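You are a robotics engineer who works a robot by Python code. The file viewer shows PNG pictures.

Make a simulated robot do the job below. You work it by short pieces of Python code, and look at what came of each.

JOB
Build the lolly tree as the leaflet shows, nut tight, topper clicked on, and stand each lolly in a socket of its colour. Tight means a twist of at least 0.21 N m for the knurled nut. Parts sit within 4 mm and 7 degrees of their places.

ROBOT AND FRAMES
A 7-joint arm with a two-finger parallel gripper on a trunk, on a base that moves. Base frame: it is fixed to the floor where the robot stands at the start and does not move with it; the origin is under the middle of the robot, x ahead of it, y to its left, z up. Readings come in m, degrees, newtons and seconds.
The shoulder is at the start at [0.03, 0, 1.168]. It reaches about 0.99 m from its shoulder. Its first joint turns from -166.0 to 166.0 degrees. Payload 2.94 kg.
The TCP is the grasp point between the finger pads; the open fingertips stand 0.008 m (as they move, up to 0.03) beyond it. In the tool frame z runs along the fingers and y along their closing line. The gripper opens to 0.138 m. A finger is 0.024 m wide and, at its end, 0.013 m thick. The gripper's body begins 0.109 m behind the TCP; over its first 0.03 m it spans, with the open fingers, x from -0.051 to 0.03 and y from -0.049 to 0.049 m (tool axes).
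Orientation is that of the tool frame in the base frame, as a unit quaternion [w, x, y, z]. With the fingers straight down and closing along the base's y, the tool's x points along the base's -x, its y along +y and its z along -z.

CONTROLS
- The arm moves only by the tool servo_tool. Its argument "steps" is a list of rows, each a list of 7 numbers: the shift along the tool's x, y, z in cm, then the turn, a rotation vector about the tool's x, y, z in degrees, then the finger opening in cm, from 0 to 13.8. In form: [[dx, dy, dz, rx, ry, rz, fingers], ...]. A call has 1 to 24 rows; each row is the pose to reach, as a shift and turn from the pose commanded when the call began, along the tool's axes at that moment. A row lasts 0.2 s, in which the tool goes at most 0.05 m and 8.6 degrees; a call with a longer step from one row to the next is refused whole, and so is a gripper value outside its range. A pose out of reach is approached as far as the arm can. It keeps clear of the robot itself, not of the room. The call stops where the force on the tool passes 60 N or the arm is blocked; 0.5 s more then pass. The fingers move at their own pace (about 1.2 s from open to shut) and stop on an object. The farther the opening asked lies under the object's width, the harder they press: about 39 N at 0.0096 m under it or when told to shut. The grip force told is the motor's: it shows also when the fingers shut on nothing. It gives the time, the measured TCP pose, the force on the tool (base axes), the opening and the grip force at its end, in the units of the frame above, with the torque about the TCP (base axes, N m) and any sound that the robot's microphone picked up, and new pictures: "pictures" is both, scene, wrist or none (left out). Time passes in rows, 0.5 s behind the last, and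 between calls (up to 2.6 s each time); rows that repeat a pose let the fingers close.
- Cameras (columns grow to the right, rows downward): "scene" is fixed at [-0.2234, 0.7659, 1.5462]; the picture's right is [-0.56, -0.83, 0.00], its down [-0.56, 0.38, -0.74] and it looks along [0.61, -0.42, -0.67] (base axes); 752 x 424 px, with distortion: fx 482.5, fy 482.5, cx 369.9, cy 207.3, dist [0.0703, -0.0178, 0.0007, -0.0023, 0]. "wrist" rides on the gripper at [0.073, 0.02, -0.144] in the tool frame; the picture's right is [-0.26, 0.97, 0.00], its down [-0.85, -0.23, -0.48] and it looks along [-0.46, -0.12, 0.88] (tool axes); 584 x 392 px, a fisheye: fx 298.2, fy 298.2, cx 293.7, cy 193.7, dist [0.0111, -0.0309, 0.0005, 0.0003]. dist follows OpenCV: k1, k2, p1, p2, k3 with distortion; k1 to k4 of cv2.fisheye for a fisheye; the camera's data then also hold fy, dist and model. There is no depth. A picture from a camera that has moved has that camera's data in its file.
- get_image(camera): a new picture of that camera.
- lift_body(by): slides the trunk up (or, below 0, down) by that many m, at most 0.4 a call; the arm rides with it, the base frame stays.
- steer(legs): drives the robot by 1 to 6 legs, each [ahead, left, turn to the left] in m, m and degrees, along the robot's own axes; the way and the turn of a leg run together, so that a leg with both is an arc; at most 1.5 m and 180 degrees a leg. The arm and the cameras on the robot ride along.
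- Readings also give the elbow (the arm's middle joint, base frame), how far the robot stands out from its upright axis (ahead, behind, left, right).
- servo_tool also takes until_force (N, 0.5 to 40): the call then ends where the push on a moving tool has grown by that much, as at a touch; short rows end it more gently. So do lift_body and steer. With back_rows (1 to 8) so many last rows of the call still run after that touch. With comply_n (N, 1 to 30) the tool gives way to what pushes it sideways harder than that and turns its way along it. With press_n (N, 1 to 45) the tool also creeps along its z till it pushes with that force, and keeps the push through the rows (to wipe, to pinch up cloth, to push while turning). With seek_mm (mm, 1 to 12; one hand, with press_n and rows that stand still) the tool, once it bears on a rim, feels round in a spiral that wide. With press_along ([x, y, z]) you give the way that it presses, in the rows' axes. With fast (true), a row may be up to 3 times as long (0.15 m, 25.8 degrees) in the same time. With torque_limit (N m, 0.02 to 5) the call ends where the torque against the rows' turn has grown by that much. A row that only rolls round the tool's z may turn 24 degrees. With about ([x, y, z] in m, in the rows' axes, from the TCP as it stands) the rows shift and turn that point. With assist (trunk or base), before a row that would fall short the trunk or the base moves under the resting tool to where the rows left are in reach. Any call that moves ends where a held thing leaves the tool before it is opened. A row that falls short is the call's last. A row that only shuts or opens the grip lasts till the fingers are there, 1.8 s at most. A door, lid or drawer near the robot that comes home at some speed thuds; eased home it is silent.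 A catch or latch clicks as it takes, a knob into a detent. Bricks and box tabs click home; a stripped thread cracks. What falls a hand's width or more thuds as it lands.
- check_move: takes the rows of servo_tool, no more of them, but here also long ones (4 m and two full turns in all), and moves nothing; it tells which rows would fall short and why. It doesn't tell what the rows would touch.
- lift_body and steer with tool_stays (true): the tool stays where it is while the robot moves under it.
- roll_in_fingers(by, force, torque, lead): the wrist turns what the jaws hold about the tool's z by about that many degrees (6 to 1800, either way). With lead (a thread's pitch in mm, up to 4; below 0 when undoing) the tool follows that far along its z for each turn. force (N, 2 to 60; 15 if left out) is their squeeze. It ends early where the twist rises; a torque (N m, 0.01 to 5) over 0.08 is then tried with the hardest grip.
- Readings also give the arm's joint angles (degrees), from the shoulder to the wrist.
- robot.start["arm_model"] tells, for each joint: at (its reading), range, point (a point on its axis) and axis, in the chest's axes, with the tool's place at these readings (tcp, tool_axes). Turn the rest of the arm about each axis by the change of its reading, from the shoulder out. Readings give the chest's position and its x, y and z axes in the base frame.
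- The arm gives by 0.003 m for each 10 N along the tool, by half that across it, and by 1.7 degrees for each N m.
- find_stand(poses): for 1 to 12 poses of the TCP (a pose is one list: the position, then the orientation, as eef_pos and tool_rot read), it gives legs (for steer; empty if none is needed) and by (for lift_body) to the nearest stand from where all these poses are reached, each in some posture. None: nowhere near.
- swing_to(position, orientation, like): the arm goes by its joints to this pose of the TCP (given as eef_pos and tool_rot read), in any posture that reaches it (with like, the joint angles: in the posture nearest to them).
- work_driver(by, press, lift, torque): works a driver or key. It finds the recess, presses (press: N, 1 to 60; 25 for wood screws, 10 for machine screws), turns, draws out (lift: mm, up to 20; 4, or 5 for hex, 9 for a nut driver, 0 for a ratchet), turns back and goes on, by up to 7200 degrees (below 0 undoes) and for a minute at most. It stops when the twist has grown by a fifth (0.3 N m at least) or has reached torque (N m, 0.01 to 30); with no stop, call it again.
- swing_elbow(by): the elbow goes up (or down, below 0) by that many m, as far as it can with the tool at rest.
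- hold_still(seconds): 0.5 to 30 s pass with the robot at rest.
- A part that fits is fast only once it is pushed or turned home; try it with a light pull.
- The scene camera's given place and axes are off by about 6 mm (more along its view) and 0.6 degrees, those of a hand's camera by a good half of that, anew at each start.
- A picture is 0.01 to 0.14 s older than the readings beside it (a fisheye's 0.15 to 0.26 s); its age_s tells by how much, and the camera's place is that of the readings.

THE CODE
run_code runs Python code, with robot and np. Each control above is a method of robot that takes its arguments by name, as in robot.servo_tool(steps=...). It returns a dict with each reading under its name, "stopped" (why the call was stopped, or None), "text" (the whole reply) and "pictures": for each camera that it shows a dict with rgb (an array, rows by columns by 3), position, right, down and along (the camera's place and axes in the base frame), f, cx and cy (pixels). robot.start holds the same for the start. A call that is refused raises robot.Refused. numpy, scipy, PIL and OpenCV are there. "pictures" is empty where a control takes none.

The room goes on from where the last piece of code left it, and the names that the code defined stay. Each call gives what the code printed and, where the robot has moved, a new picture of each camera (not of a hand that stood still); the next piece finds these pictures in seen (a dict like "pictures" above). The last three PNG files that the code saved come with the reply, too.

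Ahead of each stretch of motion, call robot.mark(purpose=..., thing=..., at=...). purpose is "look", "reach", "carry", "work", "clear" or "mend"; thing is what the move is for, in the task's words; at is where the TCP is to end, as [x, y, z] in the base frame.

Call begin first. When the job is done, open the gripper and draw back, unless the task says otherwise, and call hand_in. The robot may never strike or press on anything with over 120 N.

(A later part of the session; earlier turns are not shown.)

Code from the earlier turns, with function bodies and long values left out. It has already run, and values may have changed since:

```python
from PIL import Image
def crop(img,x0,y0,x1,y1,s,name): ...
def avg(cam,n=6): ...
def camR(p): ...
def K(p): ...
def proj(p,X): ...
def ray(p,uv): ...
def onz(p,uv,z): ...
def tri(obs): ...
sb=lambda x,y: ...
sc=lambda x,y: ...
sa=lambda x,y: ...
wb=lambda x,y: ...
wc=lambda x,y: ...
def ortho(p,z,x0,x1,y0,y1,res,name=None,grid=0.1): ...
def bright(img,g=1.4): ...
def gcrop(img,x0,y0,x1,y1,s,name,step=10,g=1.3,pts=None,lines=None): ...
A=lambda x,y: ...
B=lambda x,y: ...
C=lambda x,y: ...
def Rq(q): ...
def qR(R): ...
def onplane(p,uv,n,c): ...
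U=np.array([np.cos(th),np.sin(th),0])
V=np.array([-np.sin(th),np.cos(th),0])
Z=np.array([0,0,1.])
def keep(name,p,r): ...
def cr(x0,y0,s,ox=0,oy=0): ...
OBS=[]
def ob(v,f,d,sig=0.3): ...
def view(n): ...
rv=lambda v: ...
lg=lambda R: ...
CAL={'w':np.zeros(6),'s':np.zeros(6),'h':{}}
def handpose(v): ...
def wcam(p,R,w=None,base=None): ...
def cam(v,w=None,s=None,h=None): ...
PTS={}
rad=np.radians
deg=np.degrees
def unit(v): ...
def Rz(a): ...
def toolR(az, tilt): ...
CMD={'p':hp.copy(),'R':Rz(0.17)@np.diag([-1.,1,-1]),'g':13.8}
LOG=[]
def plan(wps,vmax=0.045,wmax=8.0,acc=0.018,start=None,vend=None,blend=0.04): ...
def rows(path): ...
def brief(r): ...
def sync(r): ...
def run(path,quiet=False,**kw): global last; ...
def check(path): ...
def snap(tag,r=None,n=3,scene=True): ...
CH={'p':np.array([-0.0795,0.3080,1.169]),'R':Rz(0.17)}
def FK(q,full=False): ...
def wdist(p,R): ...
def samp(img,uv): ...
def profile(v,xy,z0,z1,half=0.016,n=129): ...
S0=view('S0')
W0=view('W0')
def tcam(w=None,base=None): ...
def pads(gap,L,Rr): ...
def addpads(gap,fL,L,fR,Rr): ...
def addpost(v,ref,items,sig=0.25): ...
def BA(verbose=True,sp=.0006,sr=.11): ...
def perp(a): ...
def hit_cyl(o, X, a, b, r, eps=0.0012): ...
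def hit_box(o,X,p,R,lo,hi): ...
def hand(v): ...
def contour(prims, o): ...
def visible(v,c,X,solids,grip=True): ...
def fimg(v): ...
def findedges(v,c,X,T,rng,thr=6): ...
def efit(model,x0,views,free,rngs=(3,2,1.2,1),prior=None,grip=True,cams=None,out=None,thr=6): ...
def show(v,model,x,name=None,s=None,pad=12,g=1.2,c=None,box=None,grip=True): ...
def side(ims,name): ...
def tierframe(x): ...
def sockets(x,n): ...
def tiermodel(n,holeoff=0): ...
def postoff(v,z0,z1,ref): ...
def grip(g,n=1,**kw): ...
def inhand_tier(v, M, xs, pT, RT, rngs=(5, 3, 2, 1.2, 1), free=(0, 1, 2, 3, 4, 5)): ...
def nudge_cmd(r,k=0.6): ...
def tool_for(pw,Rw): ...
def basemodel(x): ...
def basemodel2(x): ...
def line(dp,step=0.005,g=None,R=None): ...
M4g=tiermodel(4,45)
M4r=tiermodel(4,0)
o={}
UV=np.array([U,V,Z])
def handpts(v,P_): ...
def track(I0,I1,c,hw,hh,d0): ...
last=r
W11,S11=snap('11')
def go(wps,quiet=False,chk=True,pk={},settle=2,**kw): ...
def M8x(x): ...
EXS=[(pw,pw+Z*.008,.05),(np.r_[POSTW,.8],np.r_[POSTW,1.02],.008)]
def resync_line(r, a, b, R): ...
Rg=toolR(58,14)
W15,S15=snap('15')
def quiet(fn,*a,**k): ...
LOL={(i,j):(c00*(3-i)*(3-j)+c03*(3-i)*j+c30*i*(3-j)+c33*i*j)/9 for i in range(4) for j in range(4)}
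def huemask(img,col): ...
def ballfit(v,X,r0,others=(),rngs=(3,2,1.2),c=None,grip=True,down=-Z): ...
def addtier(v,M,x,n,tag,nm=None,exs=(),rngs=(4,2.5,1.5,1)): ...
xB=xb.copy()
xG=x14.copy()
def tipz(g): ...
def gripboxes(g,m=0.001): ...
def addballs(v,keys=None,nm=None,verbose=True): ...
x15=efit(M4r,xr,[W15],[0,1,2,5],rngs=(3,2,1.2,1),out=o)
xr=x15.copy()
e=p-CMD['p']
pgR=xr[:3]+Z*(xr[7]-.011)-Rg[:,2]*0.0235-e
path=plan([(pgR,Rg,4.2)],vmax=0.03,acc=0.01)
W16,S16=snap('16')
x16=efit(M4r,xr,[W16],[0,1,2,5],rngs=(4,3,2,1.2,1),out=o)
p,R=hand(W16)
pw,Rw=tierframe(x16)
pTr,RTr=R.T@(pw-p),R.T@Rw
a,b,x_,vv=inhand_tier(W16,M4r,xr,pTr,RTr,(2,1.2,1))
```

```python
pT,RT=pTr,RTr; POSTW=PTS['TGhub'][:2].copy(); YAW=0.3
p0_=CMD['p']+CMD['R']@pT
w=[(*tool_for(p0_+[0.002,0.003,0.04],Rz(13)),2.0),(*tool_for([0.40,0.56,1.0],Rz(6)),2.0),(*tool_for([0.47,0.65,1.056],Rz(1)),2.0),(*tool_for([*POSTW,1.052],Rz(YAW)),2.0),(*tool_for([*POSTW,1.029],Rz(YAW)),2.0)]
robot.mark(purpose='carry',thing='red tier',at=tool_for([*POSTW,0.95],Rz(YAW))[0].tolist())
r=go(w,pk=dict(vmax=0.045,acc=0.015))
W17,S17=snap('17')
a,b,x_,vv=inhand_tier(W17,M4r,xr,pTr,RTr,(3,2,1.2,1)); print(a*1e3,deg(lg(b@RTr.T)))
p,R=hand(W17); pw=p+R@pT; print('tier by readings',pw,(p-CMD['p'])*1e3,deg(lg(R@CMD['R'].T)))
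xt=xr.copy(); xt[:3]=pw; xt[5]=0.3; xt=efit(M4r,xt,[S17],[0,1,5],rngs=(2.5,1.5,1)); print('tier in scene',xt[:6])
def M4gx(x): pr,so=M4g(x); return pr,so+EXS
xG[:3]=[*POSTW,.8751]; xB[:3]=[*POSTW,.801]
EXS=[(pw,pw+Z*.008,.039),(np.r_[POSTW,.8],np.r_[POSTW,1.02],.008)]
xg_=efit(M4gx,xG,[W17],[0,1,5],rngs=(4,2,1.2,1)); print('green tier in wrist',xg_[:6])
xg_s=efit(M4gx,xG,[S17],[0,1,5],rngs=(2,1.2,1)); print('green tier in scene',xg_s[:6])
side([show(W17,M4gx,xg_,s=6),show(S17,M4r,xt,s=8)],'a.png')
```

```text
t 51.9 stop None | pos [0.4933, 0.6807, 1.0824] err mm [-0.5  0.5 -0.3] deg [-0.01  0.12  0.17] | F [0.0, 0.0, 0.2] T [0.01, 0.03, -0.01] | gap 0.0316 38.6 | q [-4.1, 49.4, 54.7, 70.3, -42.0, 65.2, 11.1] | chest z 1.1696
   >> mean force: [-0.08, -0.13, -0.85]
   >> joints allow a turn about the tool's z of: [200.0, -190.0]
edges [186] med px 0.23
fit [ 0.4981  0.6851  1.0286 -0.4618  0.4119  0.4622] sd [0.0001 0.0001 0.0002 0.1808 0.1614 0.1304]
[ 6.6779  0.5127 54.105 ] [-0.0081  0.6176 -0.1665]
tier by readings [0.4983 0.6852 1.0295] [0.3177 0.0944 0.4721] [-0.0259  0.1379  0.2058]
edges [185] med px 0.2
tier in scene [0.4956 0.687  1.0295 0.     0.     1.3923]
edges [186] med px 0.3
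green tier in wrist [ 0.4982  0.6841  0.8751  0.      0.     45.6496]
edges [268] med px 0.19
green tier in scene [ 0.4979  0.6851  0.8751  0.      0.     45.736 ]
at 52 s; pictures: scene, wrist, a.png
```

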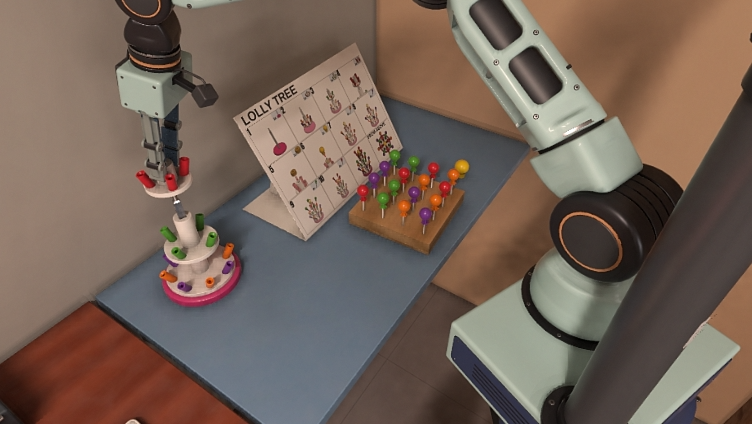

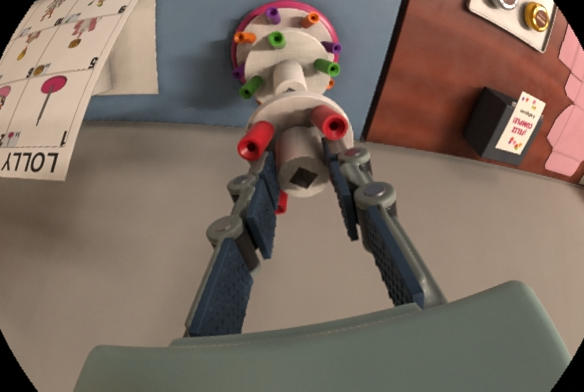

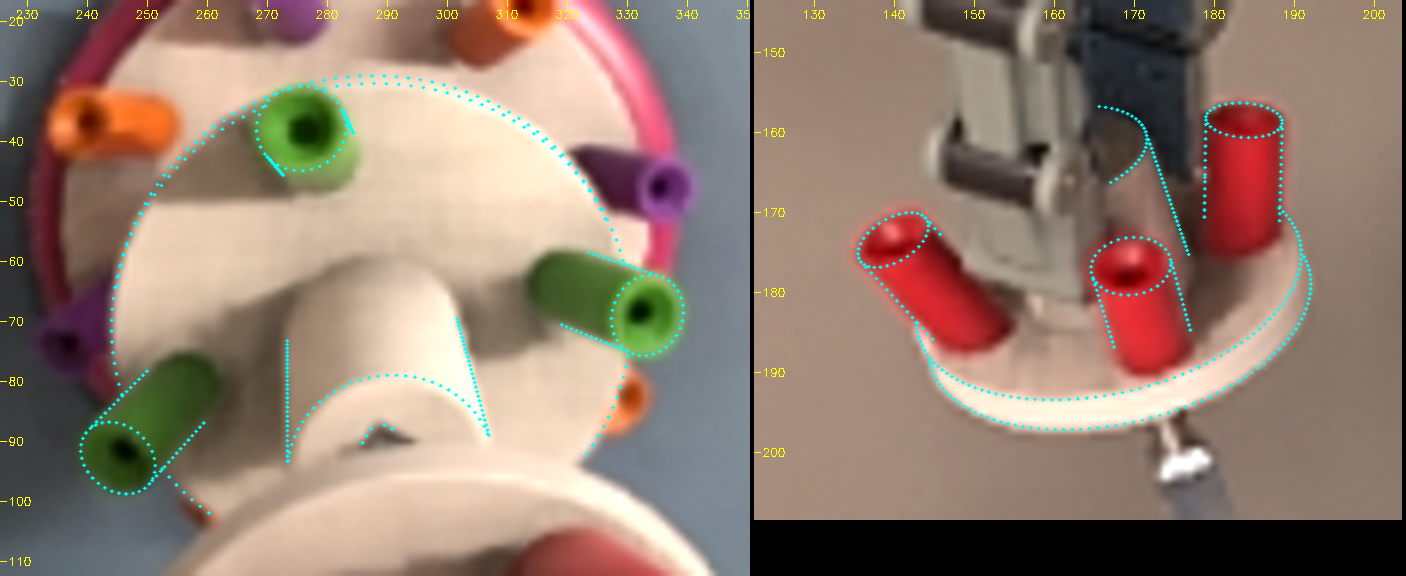

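```python
pc=CMD['p']+[0.0004,-0.0012,0]; Rc=Rz(-0.3)@CMD['R']
r=run([(pc-Z*d,Rc,2.0) for d in np.linspace(0.006,0.085,15)],until_force=6)
print('tier',np.array(r['eef_pos'])+Rq(r['tool_rot'])@pT)
```

```text
t 56.0 stop stopped in row 15: the force on the tool changed by as much as was asked; the commanded pose now lies on the row's line, as far along as the tool got | pos [0.4933, 0.6799, 1.0048] err mm [-0.9  0.9  7.1] deg [0.02 0.15 0.11] | F [0.7, 0.6, -0.2] T [0.05, -0.01, -0.02] | gap 0.0316 38.7 | q [-4.1, 53.5, 51.4, 76.1, -45.9, 56.4, 15.0] | chest z 1.1695
   >> joints allow a turn about the tool's z of: [210.0, -190.0]
   >> stopped in row 15: the force on the tool changed by as much as was asked; the commanded pose now lies on the row's line, as far along as the tool got
tier [0.4975 0.6848 0.9511]
at 56 s; pictures: scene, wrist
```

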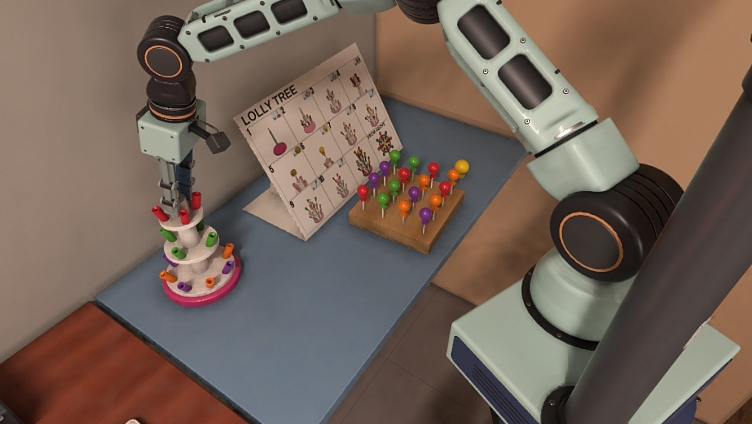

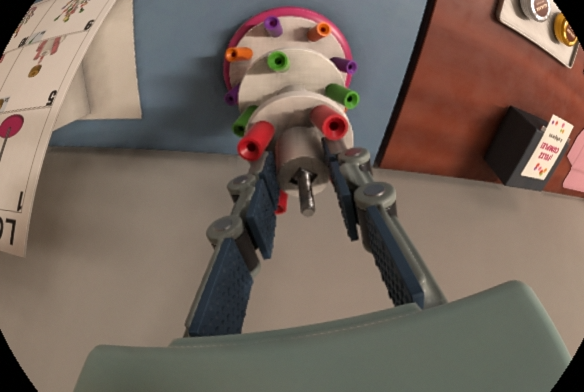

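```python
resync_line(r,pc,pc-Z,Rc)
robot.mark(purpose='clear',thing='red tier',at=(CMD['p']-CMD['R'][:,2]*0.08).tolist())
r=grip(4.4,2)
W18,S18=snap('18',n=4)
xR=xr.copy(); xR[:3]=[*POSTW,.950]; xR[5]=.3; x18=efit(M4r,xR,[W18],[0,1,2,5],rngs=(3,2,1.2,1)); print('red on post',x18[:6])
ZT=0.7815
def nutmodel(x):
    p=np.array(x[:3]); a=rv([rad(x[6]),rad(x[7]),0])@Z if len(x)>6 else Z; t=p+a*x[4]
    return [('c',t,a,x[3],40),('y',p,t,x[3],6),('c',p,a,x[3],40),('c',t,a,x[5],14)],[(p,t,x[3])]
n0=onz(cam(W11),(455.7,175.5),ZT+.017); print(n0)
xn=efit(nutmodel,[n0[0],n0[1],ZT,.016,.017,.0035],[W11],[0,1,3,4,5],rngs=(2.5,1.5,1),out=o,thr=3); print('nut',xn,UV@xn[:3])
for uv in [(420,206),(470,167),(527,123),(200,178),(345,197),(20,154)]: print(uv,UV@onz(cam(W11),uv,ZT))
for uv in [(100,151),(200,158),(400,173),(520,186)]: print('W18',uv,UV@onz(cam(W18),uv,ZT))
print('post',UV@np.r_[POSTW,0], 'leaflet', UV@onz(cam(S0),sa(1070,677),ZT), UV@onplane(cam(S0),sa(781,42),V,-0.150))
side([show(W11,nutmodel,xn,s=12,g=2.2),gcrop(W18['rgb'],265,140,345,225,9,None,10,1.5)],'a.png')
```

```text
t 56.7 stop None | pos [0.4933, 0.6787, 1.0042] err mm [-0.9 -0.3 -0.6] deg [0.06 0.05 0.1 ] | F [0.2, -0.3, 0.5] T [0.02, 0.0, 0.0] | gap 0.0439 0.0 | q [-4.1, 53.7, 51.4, 76.1, -45.9, 56.3, 14.9] | chest z 1.1695
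   >> mean force: [0.14, 0.02, 0.16]
   >> joints allow a turn about the tool's z of: [210.0, -190.0]
edges [197] med px 0.25
red on post [0.4972 0.6844 0.9522 0.     0.     0.2456]
[0.8497 0.0375 0.7985]
edges [78] med px 0.07
nut [0.8477 0.0379 0.7815 0.0143 0.0181 0.0037] [ 0.8031 -0.274   0.7815]
(420, 206) [ 0.8507 -0.3679  0.7815]
(470, 167) [ 0.8447 -0.2702  0.7815]
(527, 123) [ 0.8499 -0.1772  0.7815]
(200, 178) [ 0.5552 -0.3729  0.7815]
(345, 197) [ 0.7191 -0.3716  0.7815]
(20, 154) [ 0.3684 -0.3722  0.7815]
W18 (100, 151) [0.8562 0.1849 0.7815]
W18 (200, 158) [0.8588 0.349  0.7815]
W18 (400, 173) [0.8528 0.6553 0.7815]
W18 (520, 186) [0.8452 0.9599 0.7815]
post [0.7137 0.4561 0.    ] leaflet [ 0.6183 -0.1623  0.7815] [ 0.7651 -0.15    1.0476]
at 57 s; pictures: scene, wrist, a.png
```

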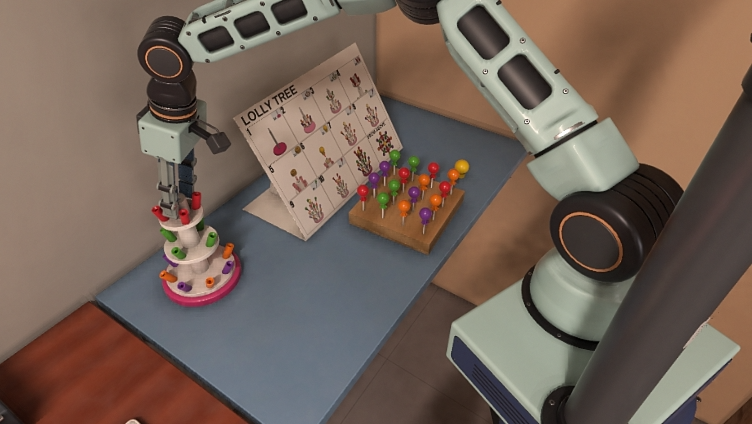

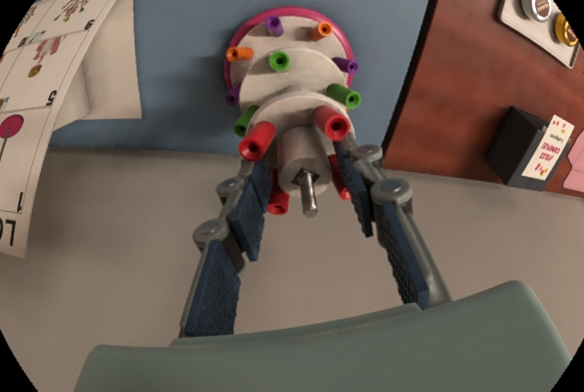

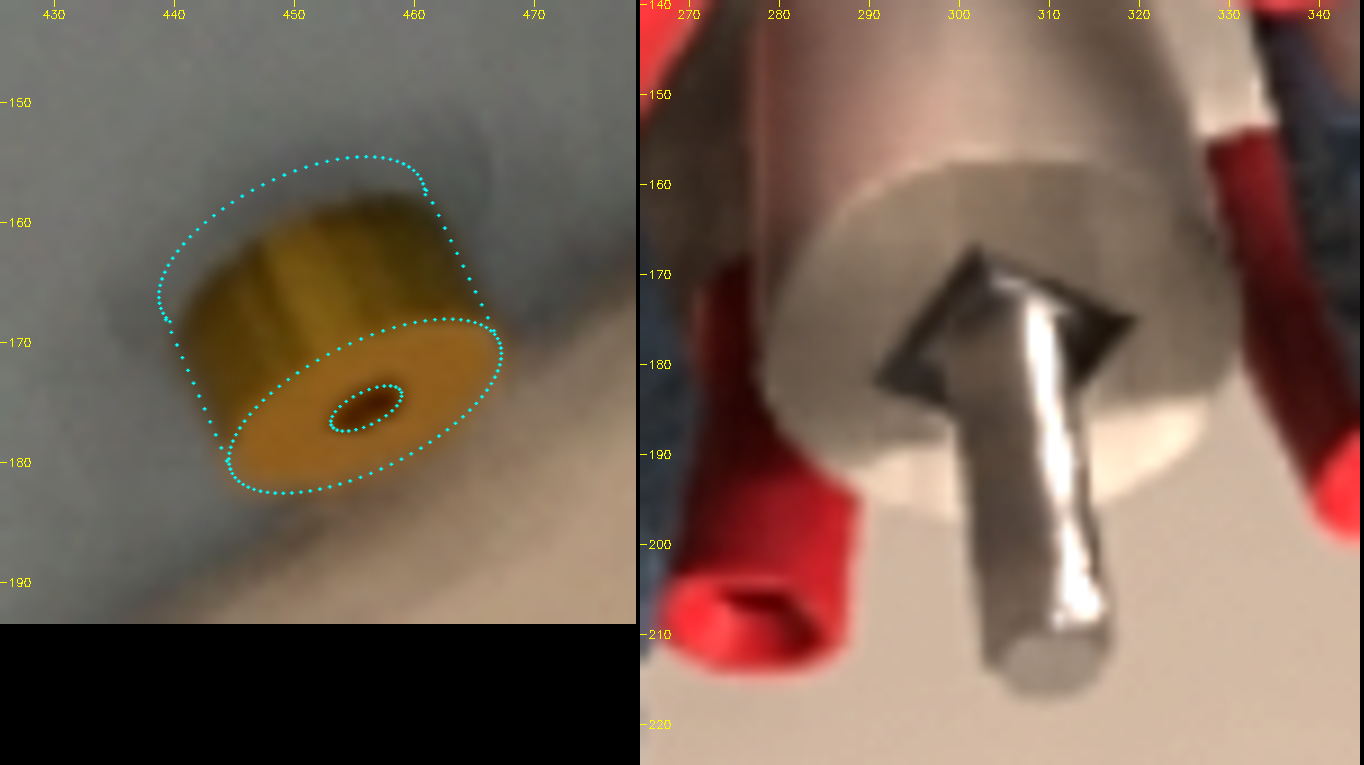

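```python
def uvz(u,v,z): return u*U+v*V+z*Z
n0=onz(cam(W11),(455.7,175.5),ZT+.014)
xn=efit(nutmodel,[n0[0],n0[1],ZT,.0145,.014,.0037],[W11],[0,1,3,4,5],rngs=(1.3,1),out=o,thr=3); print('nut',xn,UV@xn[:3])
w=[(CMD['p']-CMD['R'][:,2]*0.075,CMD['R'],4.4),(uvz(0.60,0.34,1.06),toolR(25,22),4.6)]
r=go(w,settle=0)
robot.mark(purpose='reach',thing='nut',at=(xn[:3]+Z*.025).tolist())
def drive(dp):
    global last
    before=last; d=CH['R'].T@np.array(dp); r=robot.steer(legs=[[round(float(d[0]),4),round(float(d[1]),4),0]]); last=r; LOG.append(r)
    yaw0=np.arctan2(before['chest axes'][0][1],before['chest axes'][0][0]); yaw1=np.arctan2(r['chest axes'][0][1],r['chest axes'][0][0])
    CMD['R']=Rz(deg(yaw1-yaw0))@CMD['R']; CMD['p']=np.array(r['eef_pos']); CH['p']=np.array(r['chest position']); CH['R']=Rz(deg(yaw1)); brief(r); print(r['robot x, y, heading'],UV@CH['p']); return r
r=drive(-0.275*V)
```

```text
edges [88] med px 0.07
nut [0.857  0.0374 0.7815 0.0148 0.014  0.0039] [ 0.8115 -0.2778  0.7815]
t 58.8 stop None | pos [0.4337, 0.535, 1.0592] err mm [-0.9 -0.5 -0.8] deg [0.11 0.05 0.43] | F [0.5, 0.5, 0.2] T [-0.01, 0.01, 0.02] | gap 0.0452 0.1 | q [20.1, 25.8, 54.9, 111.8, -39.4, 35.6, 31.7] | chest z 1.1685
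   >> joints allow a turn about the tool's z of: [220.0, -220.0]
t 61.5 stop None | pos [0.5357, 0.2764, 1.0596] err mm [0. 0. 0.] deg [0.1  0.07 0.02] | F [0.2, -0.5, 0.2] T [-0.01, 0.01, -0.01] | gap 0.0452 0.1 | q [19.8, 25.6, 54.7, 111.8, -39.4, 35.7, 32.3] | chest z 1.1674
[0.0213, 0.0545, 0.1] [0.0403 0.0405 1.1674]
at 61 s; pictures: scene, wrist
```

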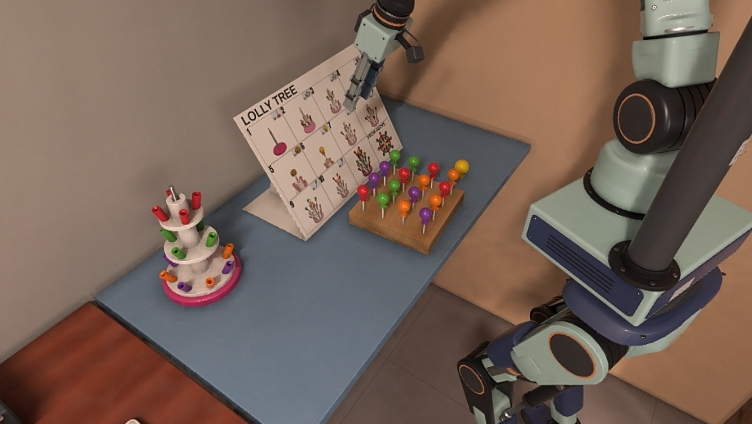

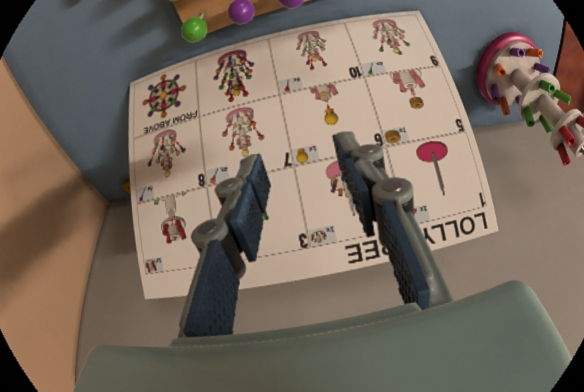

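```python
W19,S19=snap('19',n=4)
Image.fromarray(np.rot90(gcrop(W19['rgb'],115,0,505,305,4,None,0,1.5),2)).save('a.png')
print('elbow',UV@np.array(r['elbow']))
def boxpts(lo,hi,n=4):
    g=np.array(np.meshgrid(*[np.linspace(a,b,max(2,int(np.ceil((b-a)/.012))+1)) for a,b in zip(lo,hi)])).reshape(3,-1).T
    on=((abs(g-lo)<1e-9)|(abs(g-hi)<1e-9)).any(1); return g[on]
def ring(z,r_,n=20): a=np.linspace(0,2*np.pi,n,endpoint=False); return np.c_[r_*np.cos(a),r_*np.sin(a),np.full(n,z)]
HANDB=[([-.031,-.051,-.172],[.031,.051,-.108]),([-.056,-.025,-.175],[-.03,.025,-.12]),([.052,-.003,-.172],[.097,.043,-.122]),([.03,-.005,-.175],[.07,.035,-.14])]
sph=np.array([unit(a) for a in np.random.RandomState(0).randn(120,3)])
HANDP=np.vstack([boxpts(np.array(a),np.array(b)) for a,b in HANDB]+[ring(-.18,.042),ring(-.2,.045),ring(-.225,.05),sph*.072+[0,0,-.272]])
def fingerpts(g): return np.vstack([boxpts(np.array(a),np.array(b)) for a,b in gripboxes(g,0.0)[1:]])
def roomclear(X):
    Y=X@UV.T; u,v,z=Y.T
    d_wall=0.848-u; d_tan=v+0.37
    t=np.clip(((u-.615)*.15+(z-.785)*.265)/(.15**2+.265**2),0,1); du=u-(.615+.15*t); dz=z-(.785+.265*t); dv=v-np.clip(v,-.165,.265)
    return dict(wall=d_wall.min(),tan=d_tan.min(),leaf=np.sqrt(du**2+dz**2+dv**2).min(),table=np.where(u>.32,z-ZT,1).min())
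def pathclear(path,extra=None):
    out={}
    for p,R,g in path:
        X=np.vstack([HANDP,fingerpts(g/100)])@R.T+p; d=roomclear(X)
        if extra: d.update(extra(X))
        for k in d: out[k]=round(min(out.get(k,9),float(d[k])),4)
    return out
NUT=xn[:3].copy(); Rn=toolR(8,27)
def nutgrasp(N,R,h=0.0025):
    # low pad corner h above the table, about 5 mm short of the nut's axis
    hd=unit(np.r_[R[:2,2],0]); return N+Z*h-hd*0.005-R@[0.012,0,0.0295]
pgN=nutgrasp(NUT,Rn)
w=[(uvz(0.62,-0.16,1.0),toolR(10,25),4.6),(uvz(0.69,-0.245,0.915),Rn,4.6),(pgN-Rn[:,2]*0.05+Z*0.0,Rn,4.6)]
path=plan(w); print(len(path),[round(float(wdist(p,R)),3) for p,R,g in path],wdist(pgN,Rn)); print(check(path+[(pgN,Rn,4.6)])); print(pathclear(path+[(pgN,Rn,4.6)]))
```

```text
elbow [ 0.2152 -0.0608  1.4836]
13 [0.453, 0.451, 0.451, 0.455, 0.462, 0.474, 0.493, 0.519, 0.548, 0.583, 0.621, 0.646, 0.656] 0.6839631238281704
every row is in reach
{'wall': 0.0116, 'tan': 0.042, 'leaf': 0.0119, 'table': 0.0023}
at 61 s; pictures: scene, wrist, a.png
```

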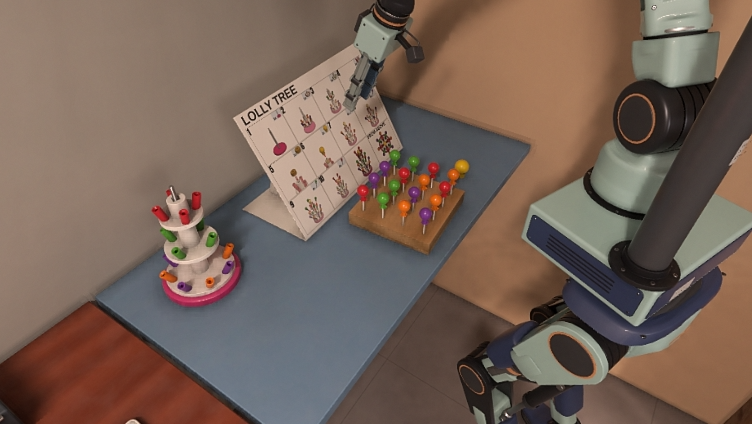

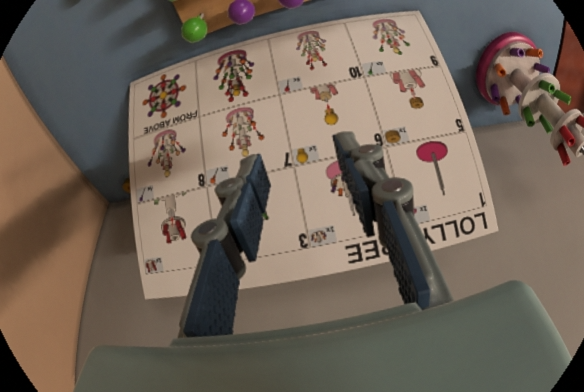

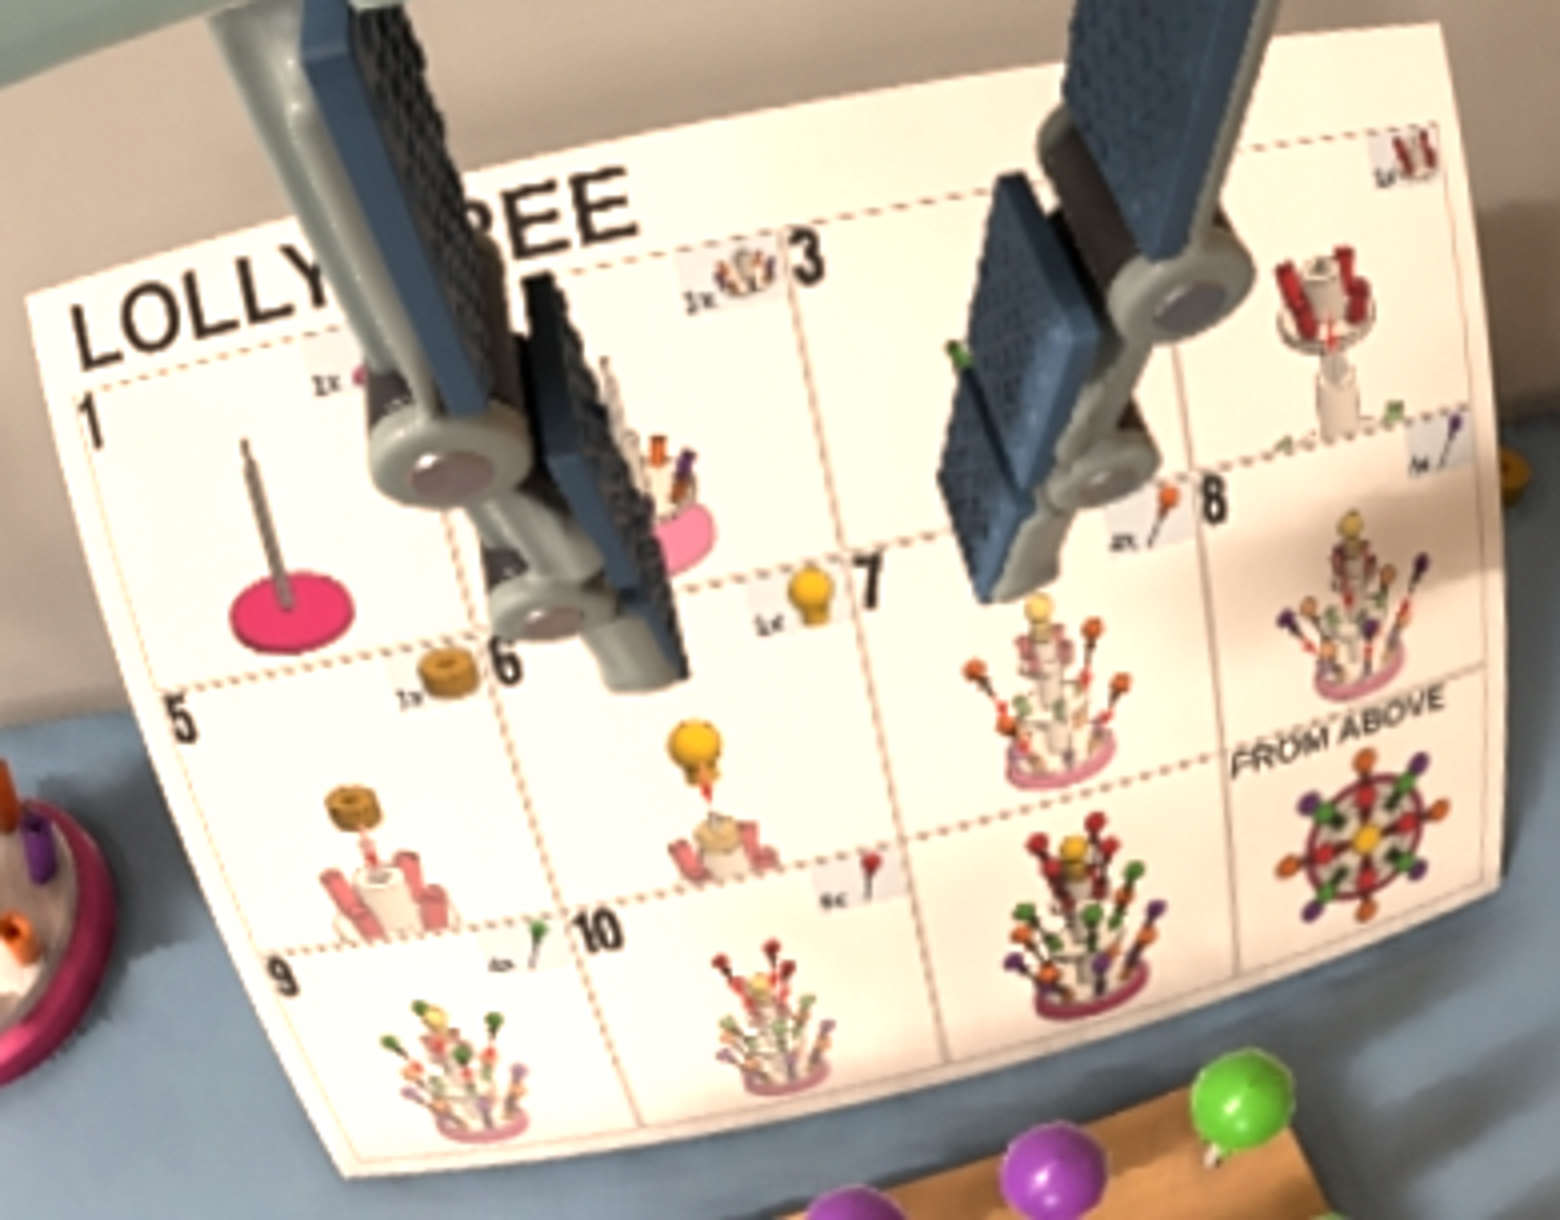

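```python
f=cr(115,0,4); rot=lambda x,y:f(1559-x,1219-y)
for nm,a,b in (('tr',sa(781,42),rot(1440,22)),('br',sa(1070,677),rot(1500,888)),('tl',sa(48,497),rot(24,296)),('bl',sa(485,1237),rot(344,1178))):
    X,e=tri([(cam(S0),a),(cam(W19),b)]); print(nm,UV@X,e)
for az in (10,14,18,21):
    for tl in (24,28,32):
        R=toolR(az,tl); p=nutgrasp(NUT,R); print(az,tl,round(wdist(p,R),3),pathclear([(p,R,4.4),(p-R[:,2]*.05,R,4.4)]))
```

```text
tr [ 0.7768 -0.1664  1.0402] [array([ 0.1, -0.5]), array([ 0.4, -0.8])]
br [ 0.6193 -0.1664  0.7787] [array([0.4, 0. ]), array([0.6, 0.4])]
tl [0.7605 0.2652 1.0433] [array([-0.2, -0.5]), array([-0. , -0.9])]
bl [0.6085 0.2615 0.7792] [array([0.4, 0.2]), array([0.3, 0.6])]
10 24 0.698 {'wall': 0.0125, 'tan': 0.0414, 'leaf': 0.0399, 'table': 0.0024}
10 28 0.681 {'wall': 0.0132, 'tan': 0.0424, 'leaf': 0.0399, 'table': 0.0024}
10 32 0.665 {'wall': 0.014, 'tan': 0.0434, 'leaf': 0.0383, 'table': 0.0024}
14 24 0.7 {'wall': 0.0148, 'tan': 0.0392, 'leaf': 0.0473, 'table': 0.0024}
14 28 0.683 {'wall': 0.0155, 'tan': 0.041, 'leaf': 0.0476, 'table': 0.0024}
14 32 0.667 {'wall': 0.0164, 'tan': 0.0416, 'leaf': 0.0466, 'table': 0.0024}
18 24 0.703 {'wall': 0.0173, 'tan': 0.032, 'leaf': 0.0544, 'table': 0.0024}
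18 28 0.686 {'wall': 0.018, 'tan': 0.0332, 'leaf': 0.0553, 'table': 0.0024}
18 32 0.671 {'wall': 0.0189, 'tan': 0.0344, 'leaf': 0.0549, 'table': 0.0024}
21 24 0.705 {'wall': 0.0192, 'tan': 0.0254, 'leaf': 0.0599, 'table': 0.0024}
21 28 0.689 {'wall': 0.0199, 'tan': 0.0255, 'leaf': 0.0611, 'table': 0.0024}
21 32 0.675 {'wall': 0.0208, 'tan': 0.0257, 'leaf': 0.061, 'table': 0.0024}
at 61 s; pictures: none, as the robot has not moved
```

```python
Rn=toolR(15,29); pgN=nutgrasp(NUT,Rn)
w=[(uvz(0.61,-0.20,1.0),toolR(16,27),4.6),(uvz(0.70,-0.268,0.91),Rn,4.6),(pgN-Rn[:,2]*0.045,Rn,4.4)]
path=plan(w); print(len(path),pathclear(path+[(pgN,Rn,4.4)]))
r=go(w)
W20,S20=snap('20')
x20=efit(nutmodel,xn,[W20],[0,1,3,4,5],rngs=(6,4,2,1.3,1),out=o,thr=3); print('nut',x20,UV@x20[:3]); p,R=hand(W20); print((p-CMD['p'])*1e3,'elbow',UV@np.array(r['elbow']))
show(W20,nutmodel,x20,'a.png',g=2,pad=25)
```

```text
14 {'wall': 0.0164, 'tan': 0.0403, 'leaf': 0.0367, 'table': 0.0024}
t 64.9 stop None | pos [0.8261, 0.0307, 0.854] err mm [-1.3  1.2 -1. ] deg [0.11 0.16 0.11] | F [-0.1, -0.5, -1.1] T [-0.02, 0.02, 0.03] | gap 0.044 0.0 | q [23.6, 75.2, 41.9, 57.6, -47.8, 33.0, 1.6] | chest z 1.169
   >> mean force: [0.08, 0.12, 0.01]
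   >> joints allow a turn about the tool's z of: [220.0, -180.0]
edges [86] med px 0.07
nut [0.8575 0.0358 0.7815 0.0149 0.0137 0.0039] [ 0.8114 -0.2795  0.7815]
[-1.0224  0.4385 -0.5775] elbow [ 0.3312 -0.2032  1.2377]
at 65 s; pictures: scene, wrist, a.png
```

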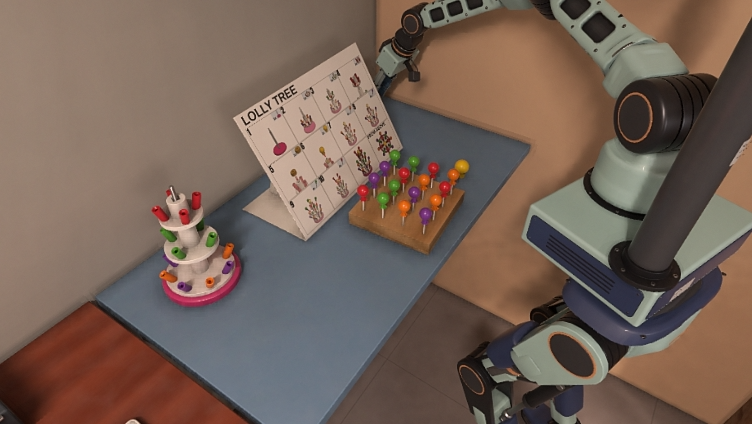

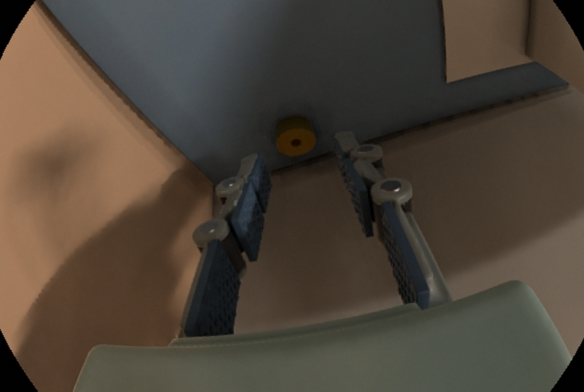

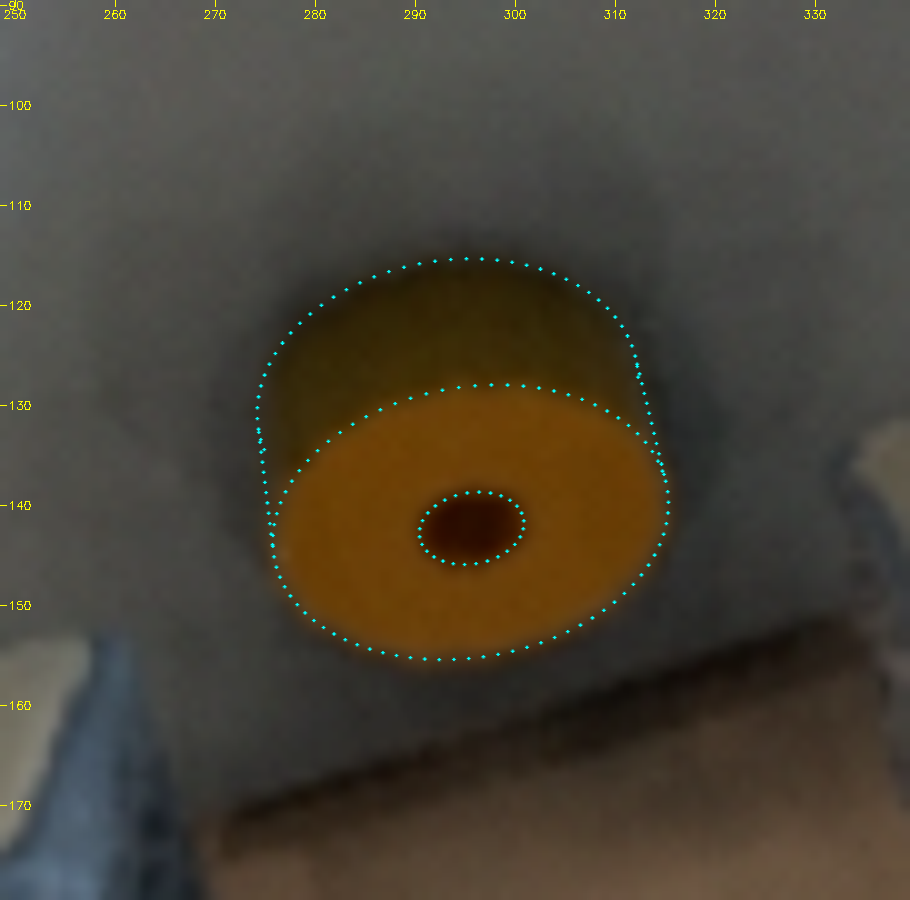

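```python
xn=x20.copy(); xn[3:6]=[.015,.014,.004]; e=p-CMD['p']; NUT=xn[:3].copy()
pgN=nutgrasp(NUT,Rn,0.003)-e
path=plan([(pgN,Rn,4.2)],vmax=0.03,acc=0.01); r=run(path+[path[-1],(pgN,Rn,2.0),(pgN,Rn,2.0)])
W21,S21=snap('21')
x21=efit(nutmodel,xn,[W21],[0,1,2],rngs=(5,3,2,1.3,1),out=o,thr=3); p,R=hand(W21); print('nut',x21,o['sd'],'in tool',R.T@(x21[:3]+Z*.007-p)*1e3)
show(W21,nutmodel,x21,'a.png',g=2.2,pad=35)
```

```text
t 66.9 stop None | pos [0.849, 0.0355, 0.816] err mm [-1.   2.4 -0.7] deg [0.08 0.15 0.22] | F [-1.0, -0.8, 1.1] T [-0.03, -0.04, -0.01] | gap 0.03 34.0 | q [19.4, 83.6, 43.2, 44.4, -46.5, 35.9, -4.1] | chest z 1.1691
   >> mean force: [0.31, -0.11, 0.21]
   >> joints allow a turn about the tool's z of: [210.0, -170.0]
edges [85] med px 0.1
nut [0.8576 0.0376 0.7812 0.015  0.014  0.004 ] [0.0007 0.0001 0.0006 0.     0.     0.    ] in tool [ 6.345   0.3329 29.9879]
at 67 s; pictures: scene, wrist, a.png
```

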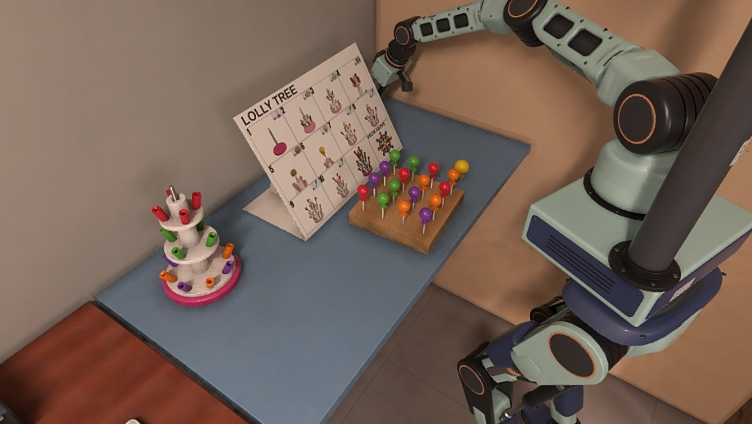

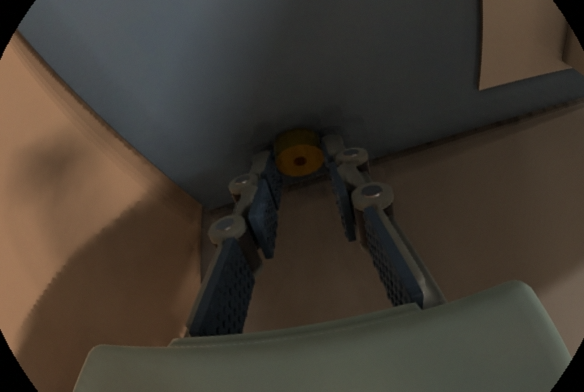

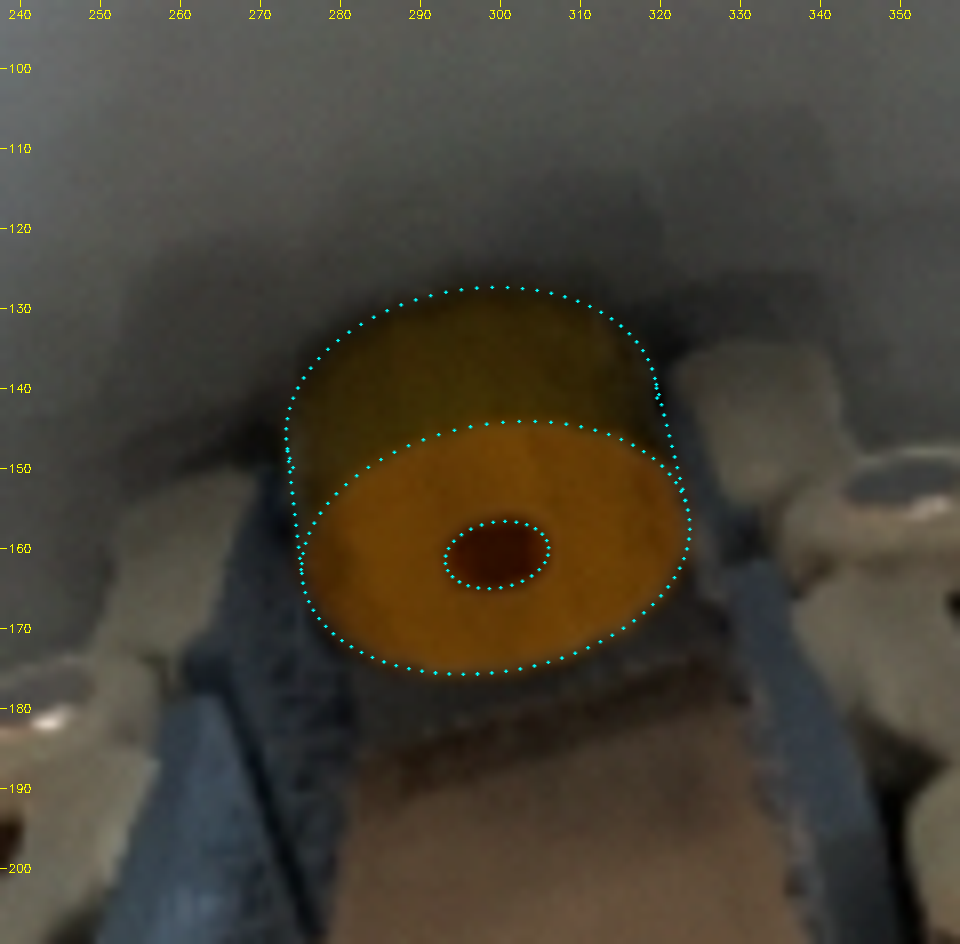

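```python
dp=uvz(0.61,-0.265,0)-np.r_[NUT[:2],0]; p_=CMD['p'].copy()
robot.mark(purpose='carry',thing='nut',at=(p_+dp).tolist())
w=[(p_+Z*0.022-U*0.012,Rn,2.0),(p_+dp+Z*0.022+U*0.012,Rn,2.0),(p_+dp+Z*0.005,Rn,2.0)]
r=go(w,settle=0,pk=dict(vmax=0.04,acc=0.014))
a_=CMD['p'].copy(); r=run(line(-Z*0.008,0.002),until_force=3)
if r['stopped']: resync_line(r,a_,a_-Z,Rn)
print(CMD['p']-p_-dp)
```

```text
t 69.2 stop None | pos [0.6561, -0.024, 0.82] err mm [-1.1  2.9 -1.7] deg [0.11 0.16 0.11] | F [0.4, 1.0, -0.7] T [0.0, 0.01, 0.01] | gap 0.03 33.4 | q [30.5, 55.8, 22.4, 101.1, -51.4, 2.0, 14.5] | chest z 1.1694
   >> joints allow a turn about the tool's z of: [360.0, -210.0]
t 70.6 stop stopped in row 4: the force on the tool changed by as much as was asked; the commanded pose now lies on the row's line, as far along as the tool got | pos [0.6563, -0.0249, 0.817] err mm [-0.9  2.   3.3] deg [0.08 0.15 0.22] | F [-0.6, 0.2, 0.7] T [-0.01, 0.0, 0.02] | gap 0.03 33.4 | q [30.0, 56.3, 21.8, 100.8, -51.4, 1.6, 14.6] | chest z 1.1694
   >> joints allow a turn about the tool's z of: [360.0, -300.0]
   >> stopped in row 4: the force on the tool changed by as much as was asked; the commanded pose now lies on the row's line, as far along as the tool got
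[0.     0.     0.0003]
at 71 s; pictures: scene, wrist
```

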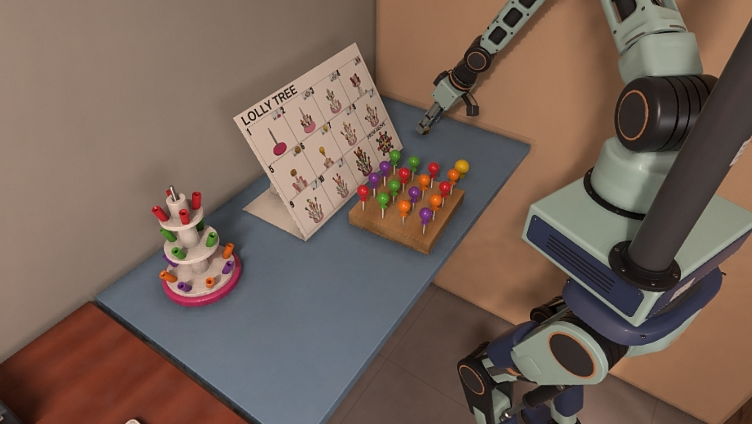

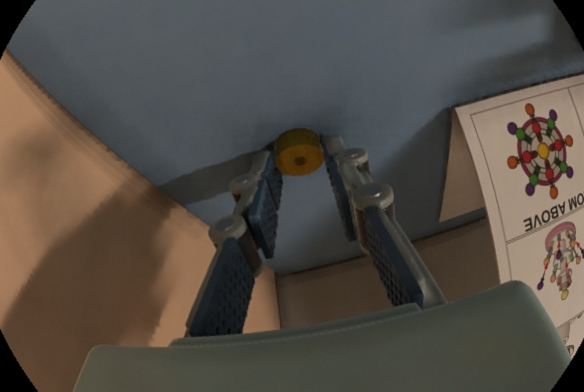

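```python
p21,R21=hand(W21); nT=R21.T@(x21[:3]-p21); Nc=CMD['p']+CMD['R']@nT; print(Nc)
Rv=toolR(15,0); pv=Nc+Z*0.0318
robot.mark(purpose='reach',thing='nut',at=pv.tolist())
path=[(CMD['p'],Rn,4.0)]
for s in (0.06,0.22,0.46,0.72,0.91,0.99,1,1,1):
    R_=toolR(15,29*(1-s)); path.append((Nc-R_@((1-s)*nT+s*np.array([0,0,0.0318]))+Z*0.003*np.sin(np.pi*s),R_,4.0))
print(pathclear(path),check(path))
r=run(path)
W22,S22=snap('22')
xq=xn.copy(); xq[:3]=Nc; xq[2]=ZT
x22=efit(nutmodel,xq,[W22],[0,1,2],rngs=(6,4,2,1.3,1),out=o,thr=3); p,R=hand(W22); print('nut',x22,o['sd'],'bottom in tool',R.T@(x22[:3]-p)*1e3, deg(lg(R@Rv.T)))
x22b=efit(nutmodel,np.r_[x22[:2],ZT,x22[3:]],[W22],[0,1],rngs=(2,1.3,1),out=o,thr=3); print('z fixed',R.T@(x22b[:3]-p)*1e3)
show(W22,nutmodel,x22,'a.png',g=1.6,pad=35)
```

```text
[ 0.6658 -0.0242  0.7807]
{'wall': 0.1668, 'tan': 0.037, 'leaf': 0.054, 'table': 0.0015} every row is in reach
t 73.0 stop None | pos [0.6653, -0.0237, 0.8126] err mm [-0.5  0.5  0.1] deg [0.11 0.01 0.17] | F [-0.1, -0.4, 0.7] T [-0.02, 0.0, 0.0] | gap 0.04 0.0 | q [25.8, 69.6, 35.0, 68.5, -41.3, 54.0, 0.1] | chest z 1.1694
   >> mean force: [0.18, -0.12, 0.04]
   >> joints allow a turn about the tool's z of: [220.0, -180.0]
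edges [86] med px 0.2
nut [ 0.6658 -0.0224  0.7836  0.015   0.014   0.004 ] [0.0002 0.0001 0.0004 0.     0.     0.    ] bottom in tool [-0.2928  0.853  29.6491] [0.1278 0.0202 0.1381]
edges [83] med px 0.24
z fixed [-1.1691  0.6358 31.7383]
at 73 s; pictures: scene, wrist, a.png
```

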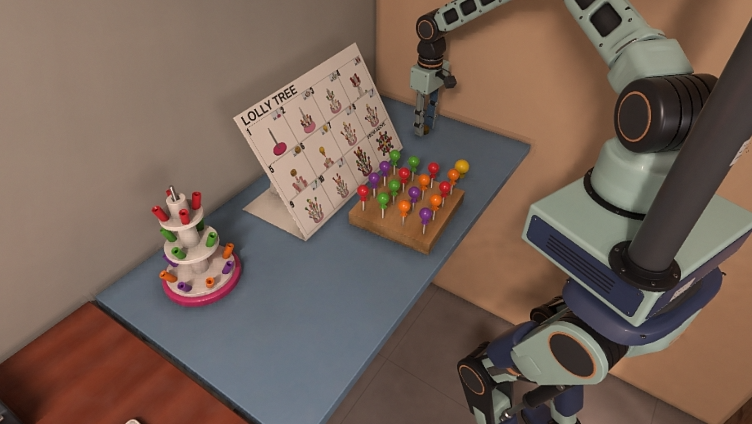

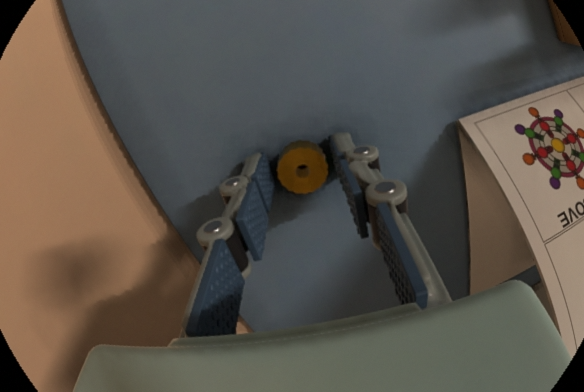

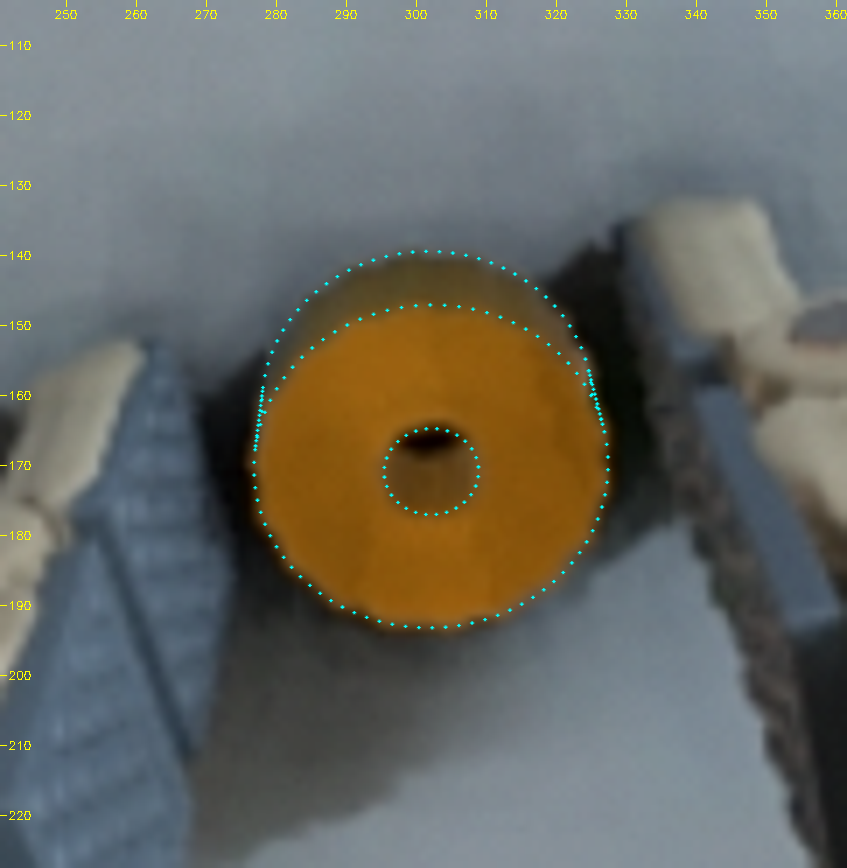

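```python
pv2=CMD['p']+Rv@[-0.0007,0.0003,0]
r=run([(pv2,Rv,4.0),(pv2,Rv,1.8),(pv2,Rv,1.8)])
W23,S23=snap('23')
p,R=hand(W23); x23=efit(nutmodel,np.r_[x22[:2],ZT,.0152,x22[4:]],[W23],[0,1,3],rngs=(3,2,1.3,1),out=o,thr=3); nT=R.T@(x23[:3]-p); print(x23,'bottom in tool',nT*1e3)
robot.mark(purpose='carry',thing='nut',at=[*POSTW,1.052])
w=[(pv2+Z*0.06-U*0.005,Rv,1.8),(uvz(0.56,-0.17,0.99),toolR(20,0),1.8),(uvz(0.58,0.06,1.07),toolR(28,0),1.8)]
print(pathclear(plan(w)))
r=go(w,settle=0)
```

```text
t 74.0 stop None | pos [0.6654, -0.0237, 0.8125] err mm [-1.   0.1  0. ] deg [0.11 0.01 0.17] | F [0.4, 0.2, 0.5] T [0.02, 0.01, 0.02] | gap 0.0301 39.0 | q [25.8, 69.6, 35.0, 68.5, -41.3, 54.0, 0.1] | chest z 1.1694
   >> mean force: [0.01, 0.22, 0.34]
   >> joints allow a turn about the tool's z of: [220.0, -180.0]
edges [86] med px 0.16
[ 0.6662 -0.023   0.7815  0.015   0.014   0.004 ] bottom in tool [-0.438   0.2126 31.6928]
{'wall': 0.167, 'tan': 0.0372, 'leaf': 0.0663, 'table': 0.0124}
t 77.2 stop None | pos [0.5167, 0.2689, 1.0704] err mm [-1.4  1.4  0.4] deg [0.17 0.28 0.13] | F [0.0, -0.4, -0.3] T [0.0, 0.0, 0.0] | gap 0.0301 38.5 | q [12.1, 36.0, 53.0, 92.0, -30.1, 67.5, 19.5] | chest z 1.1689
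   >> joints allow a turn about the tool's z of: [170.0, -210.0]
at 77 s; pictures: scene, wrist
```

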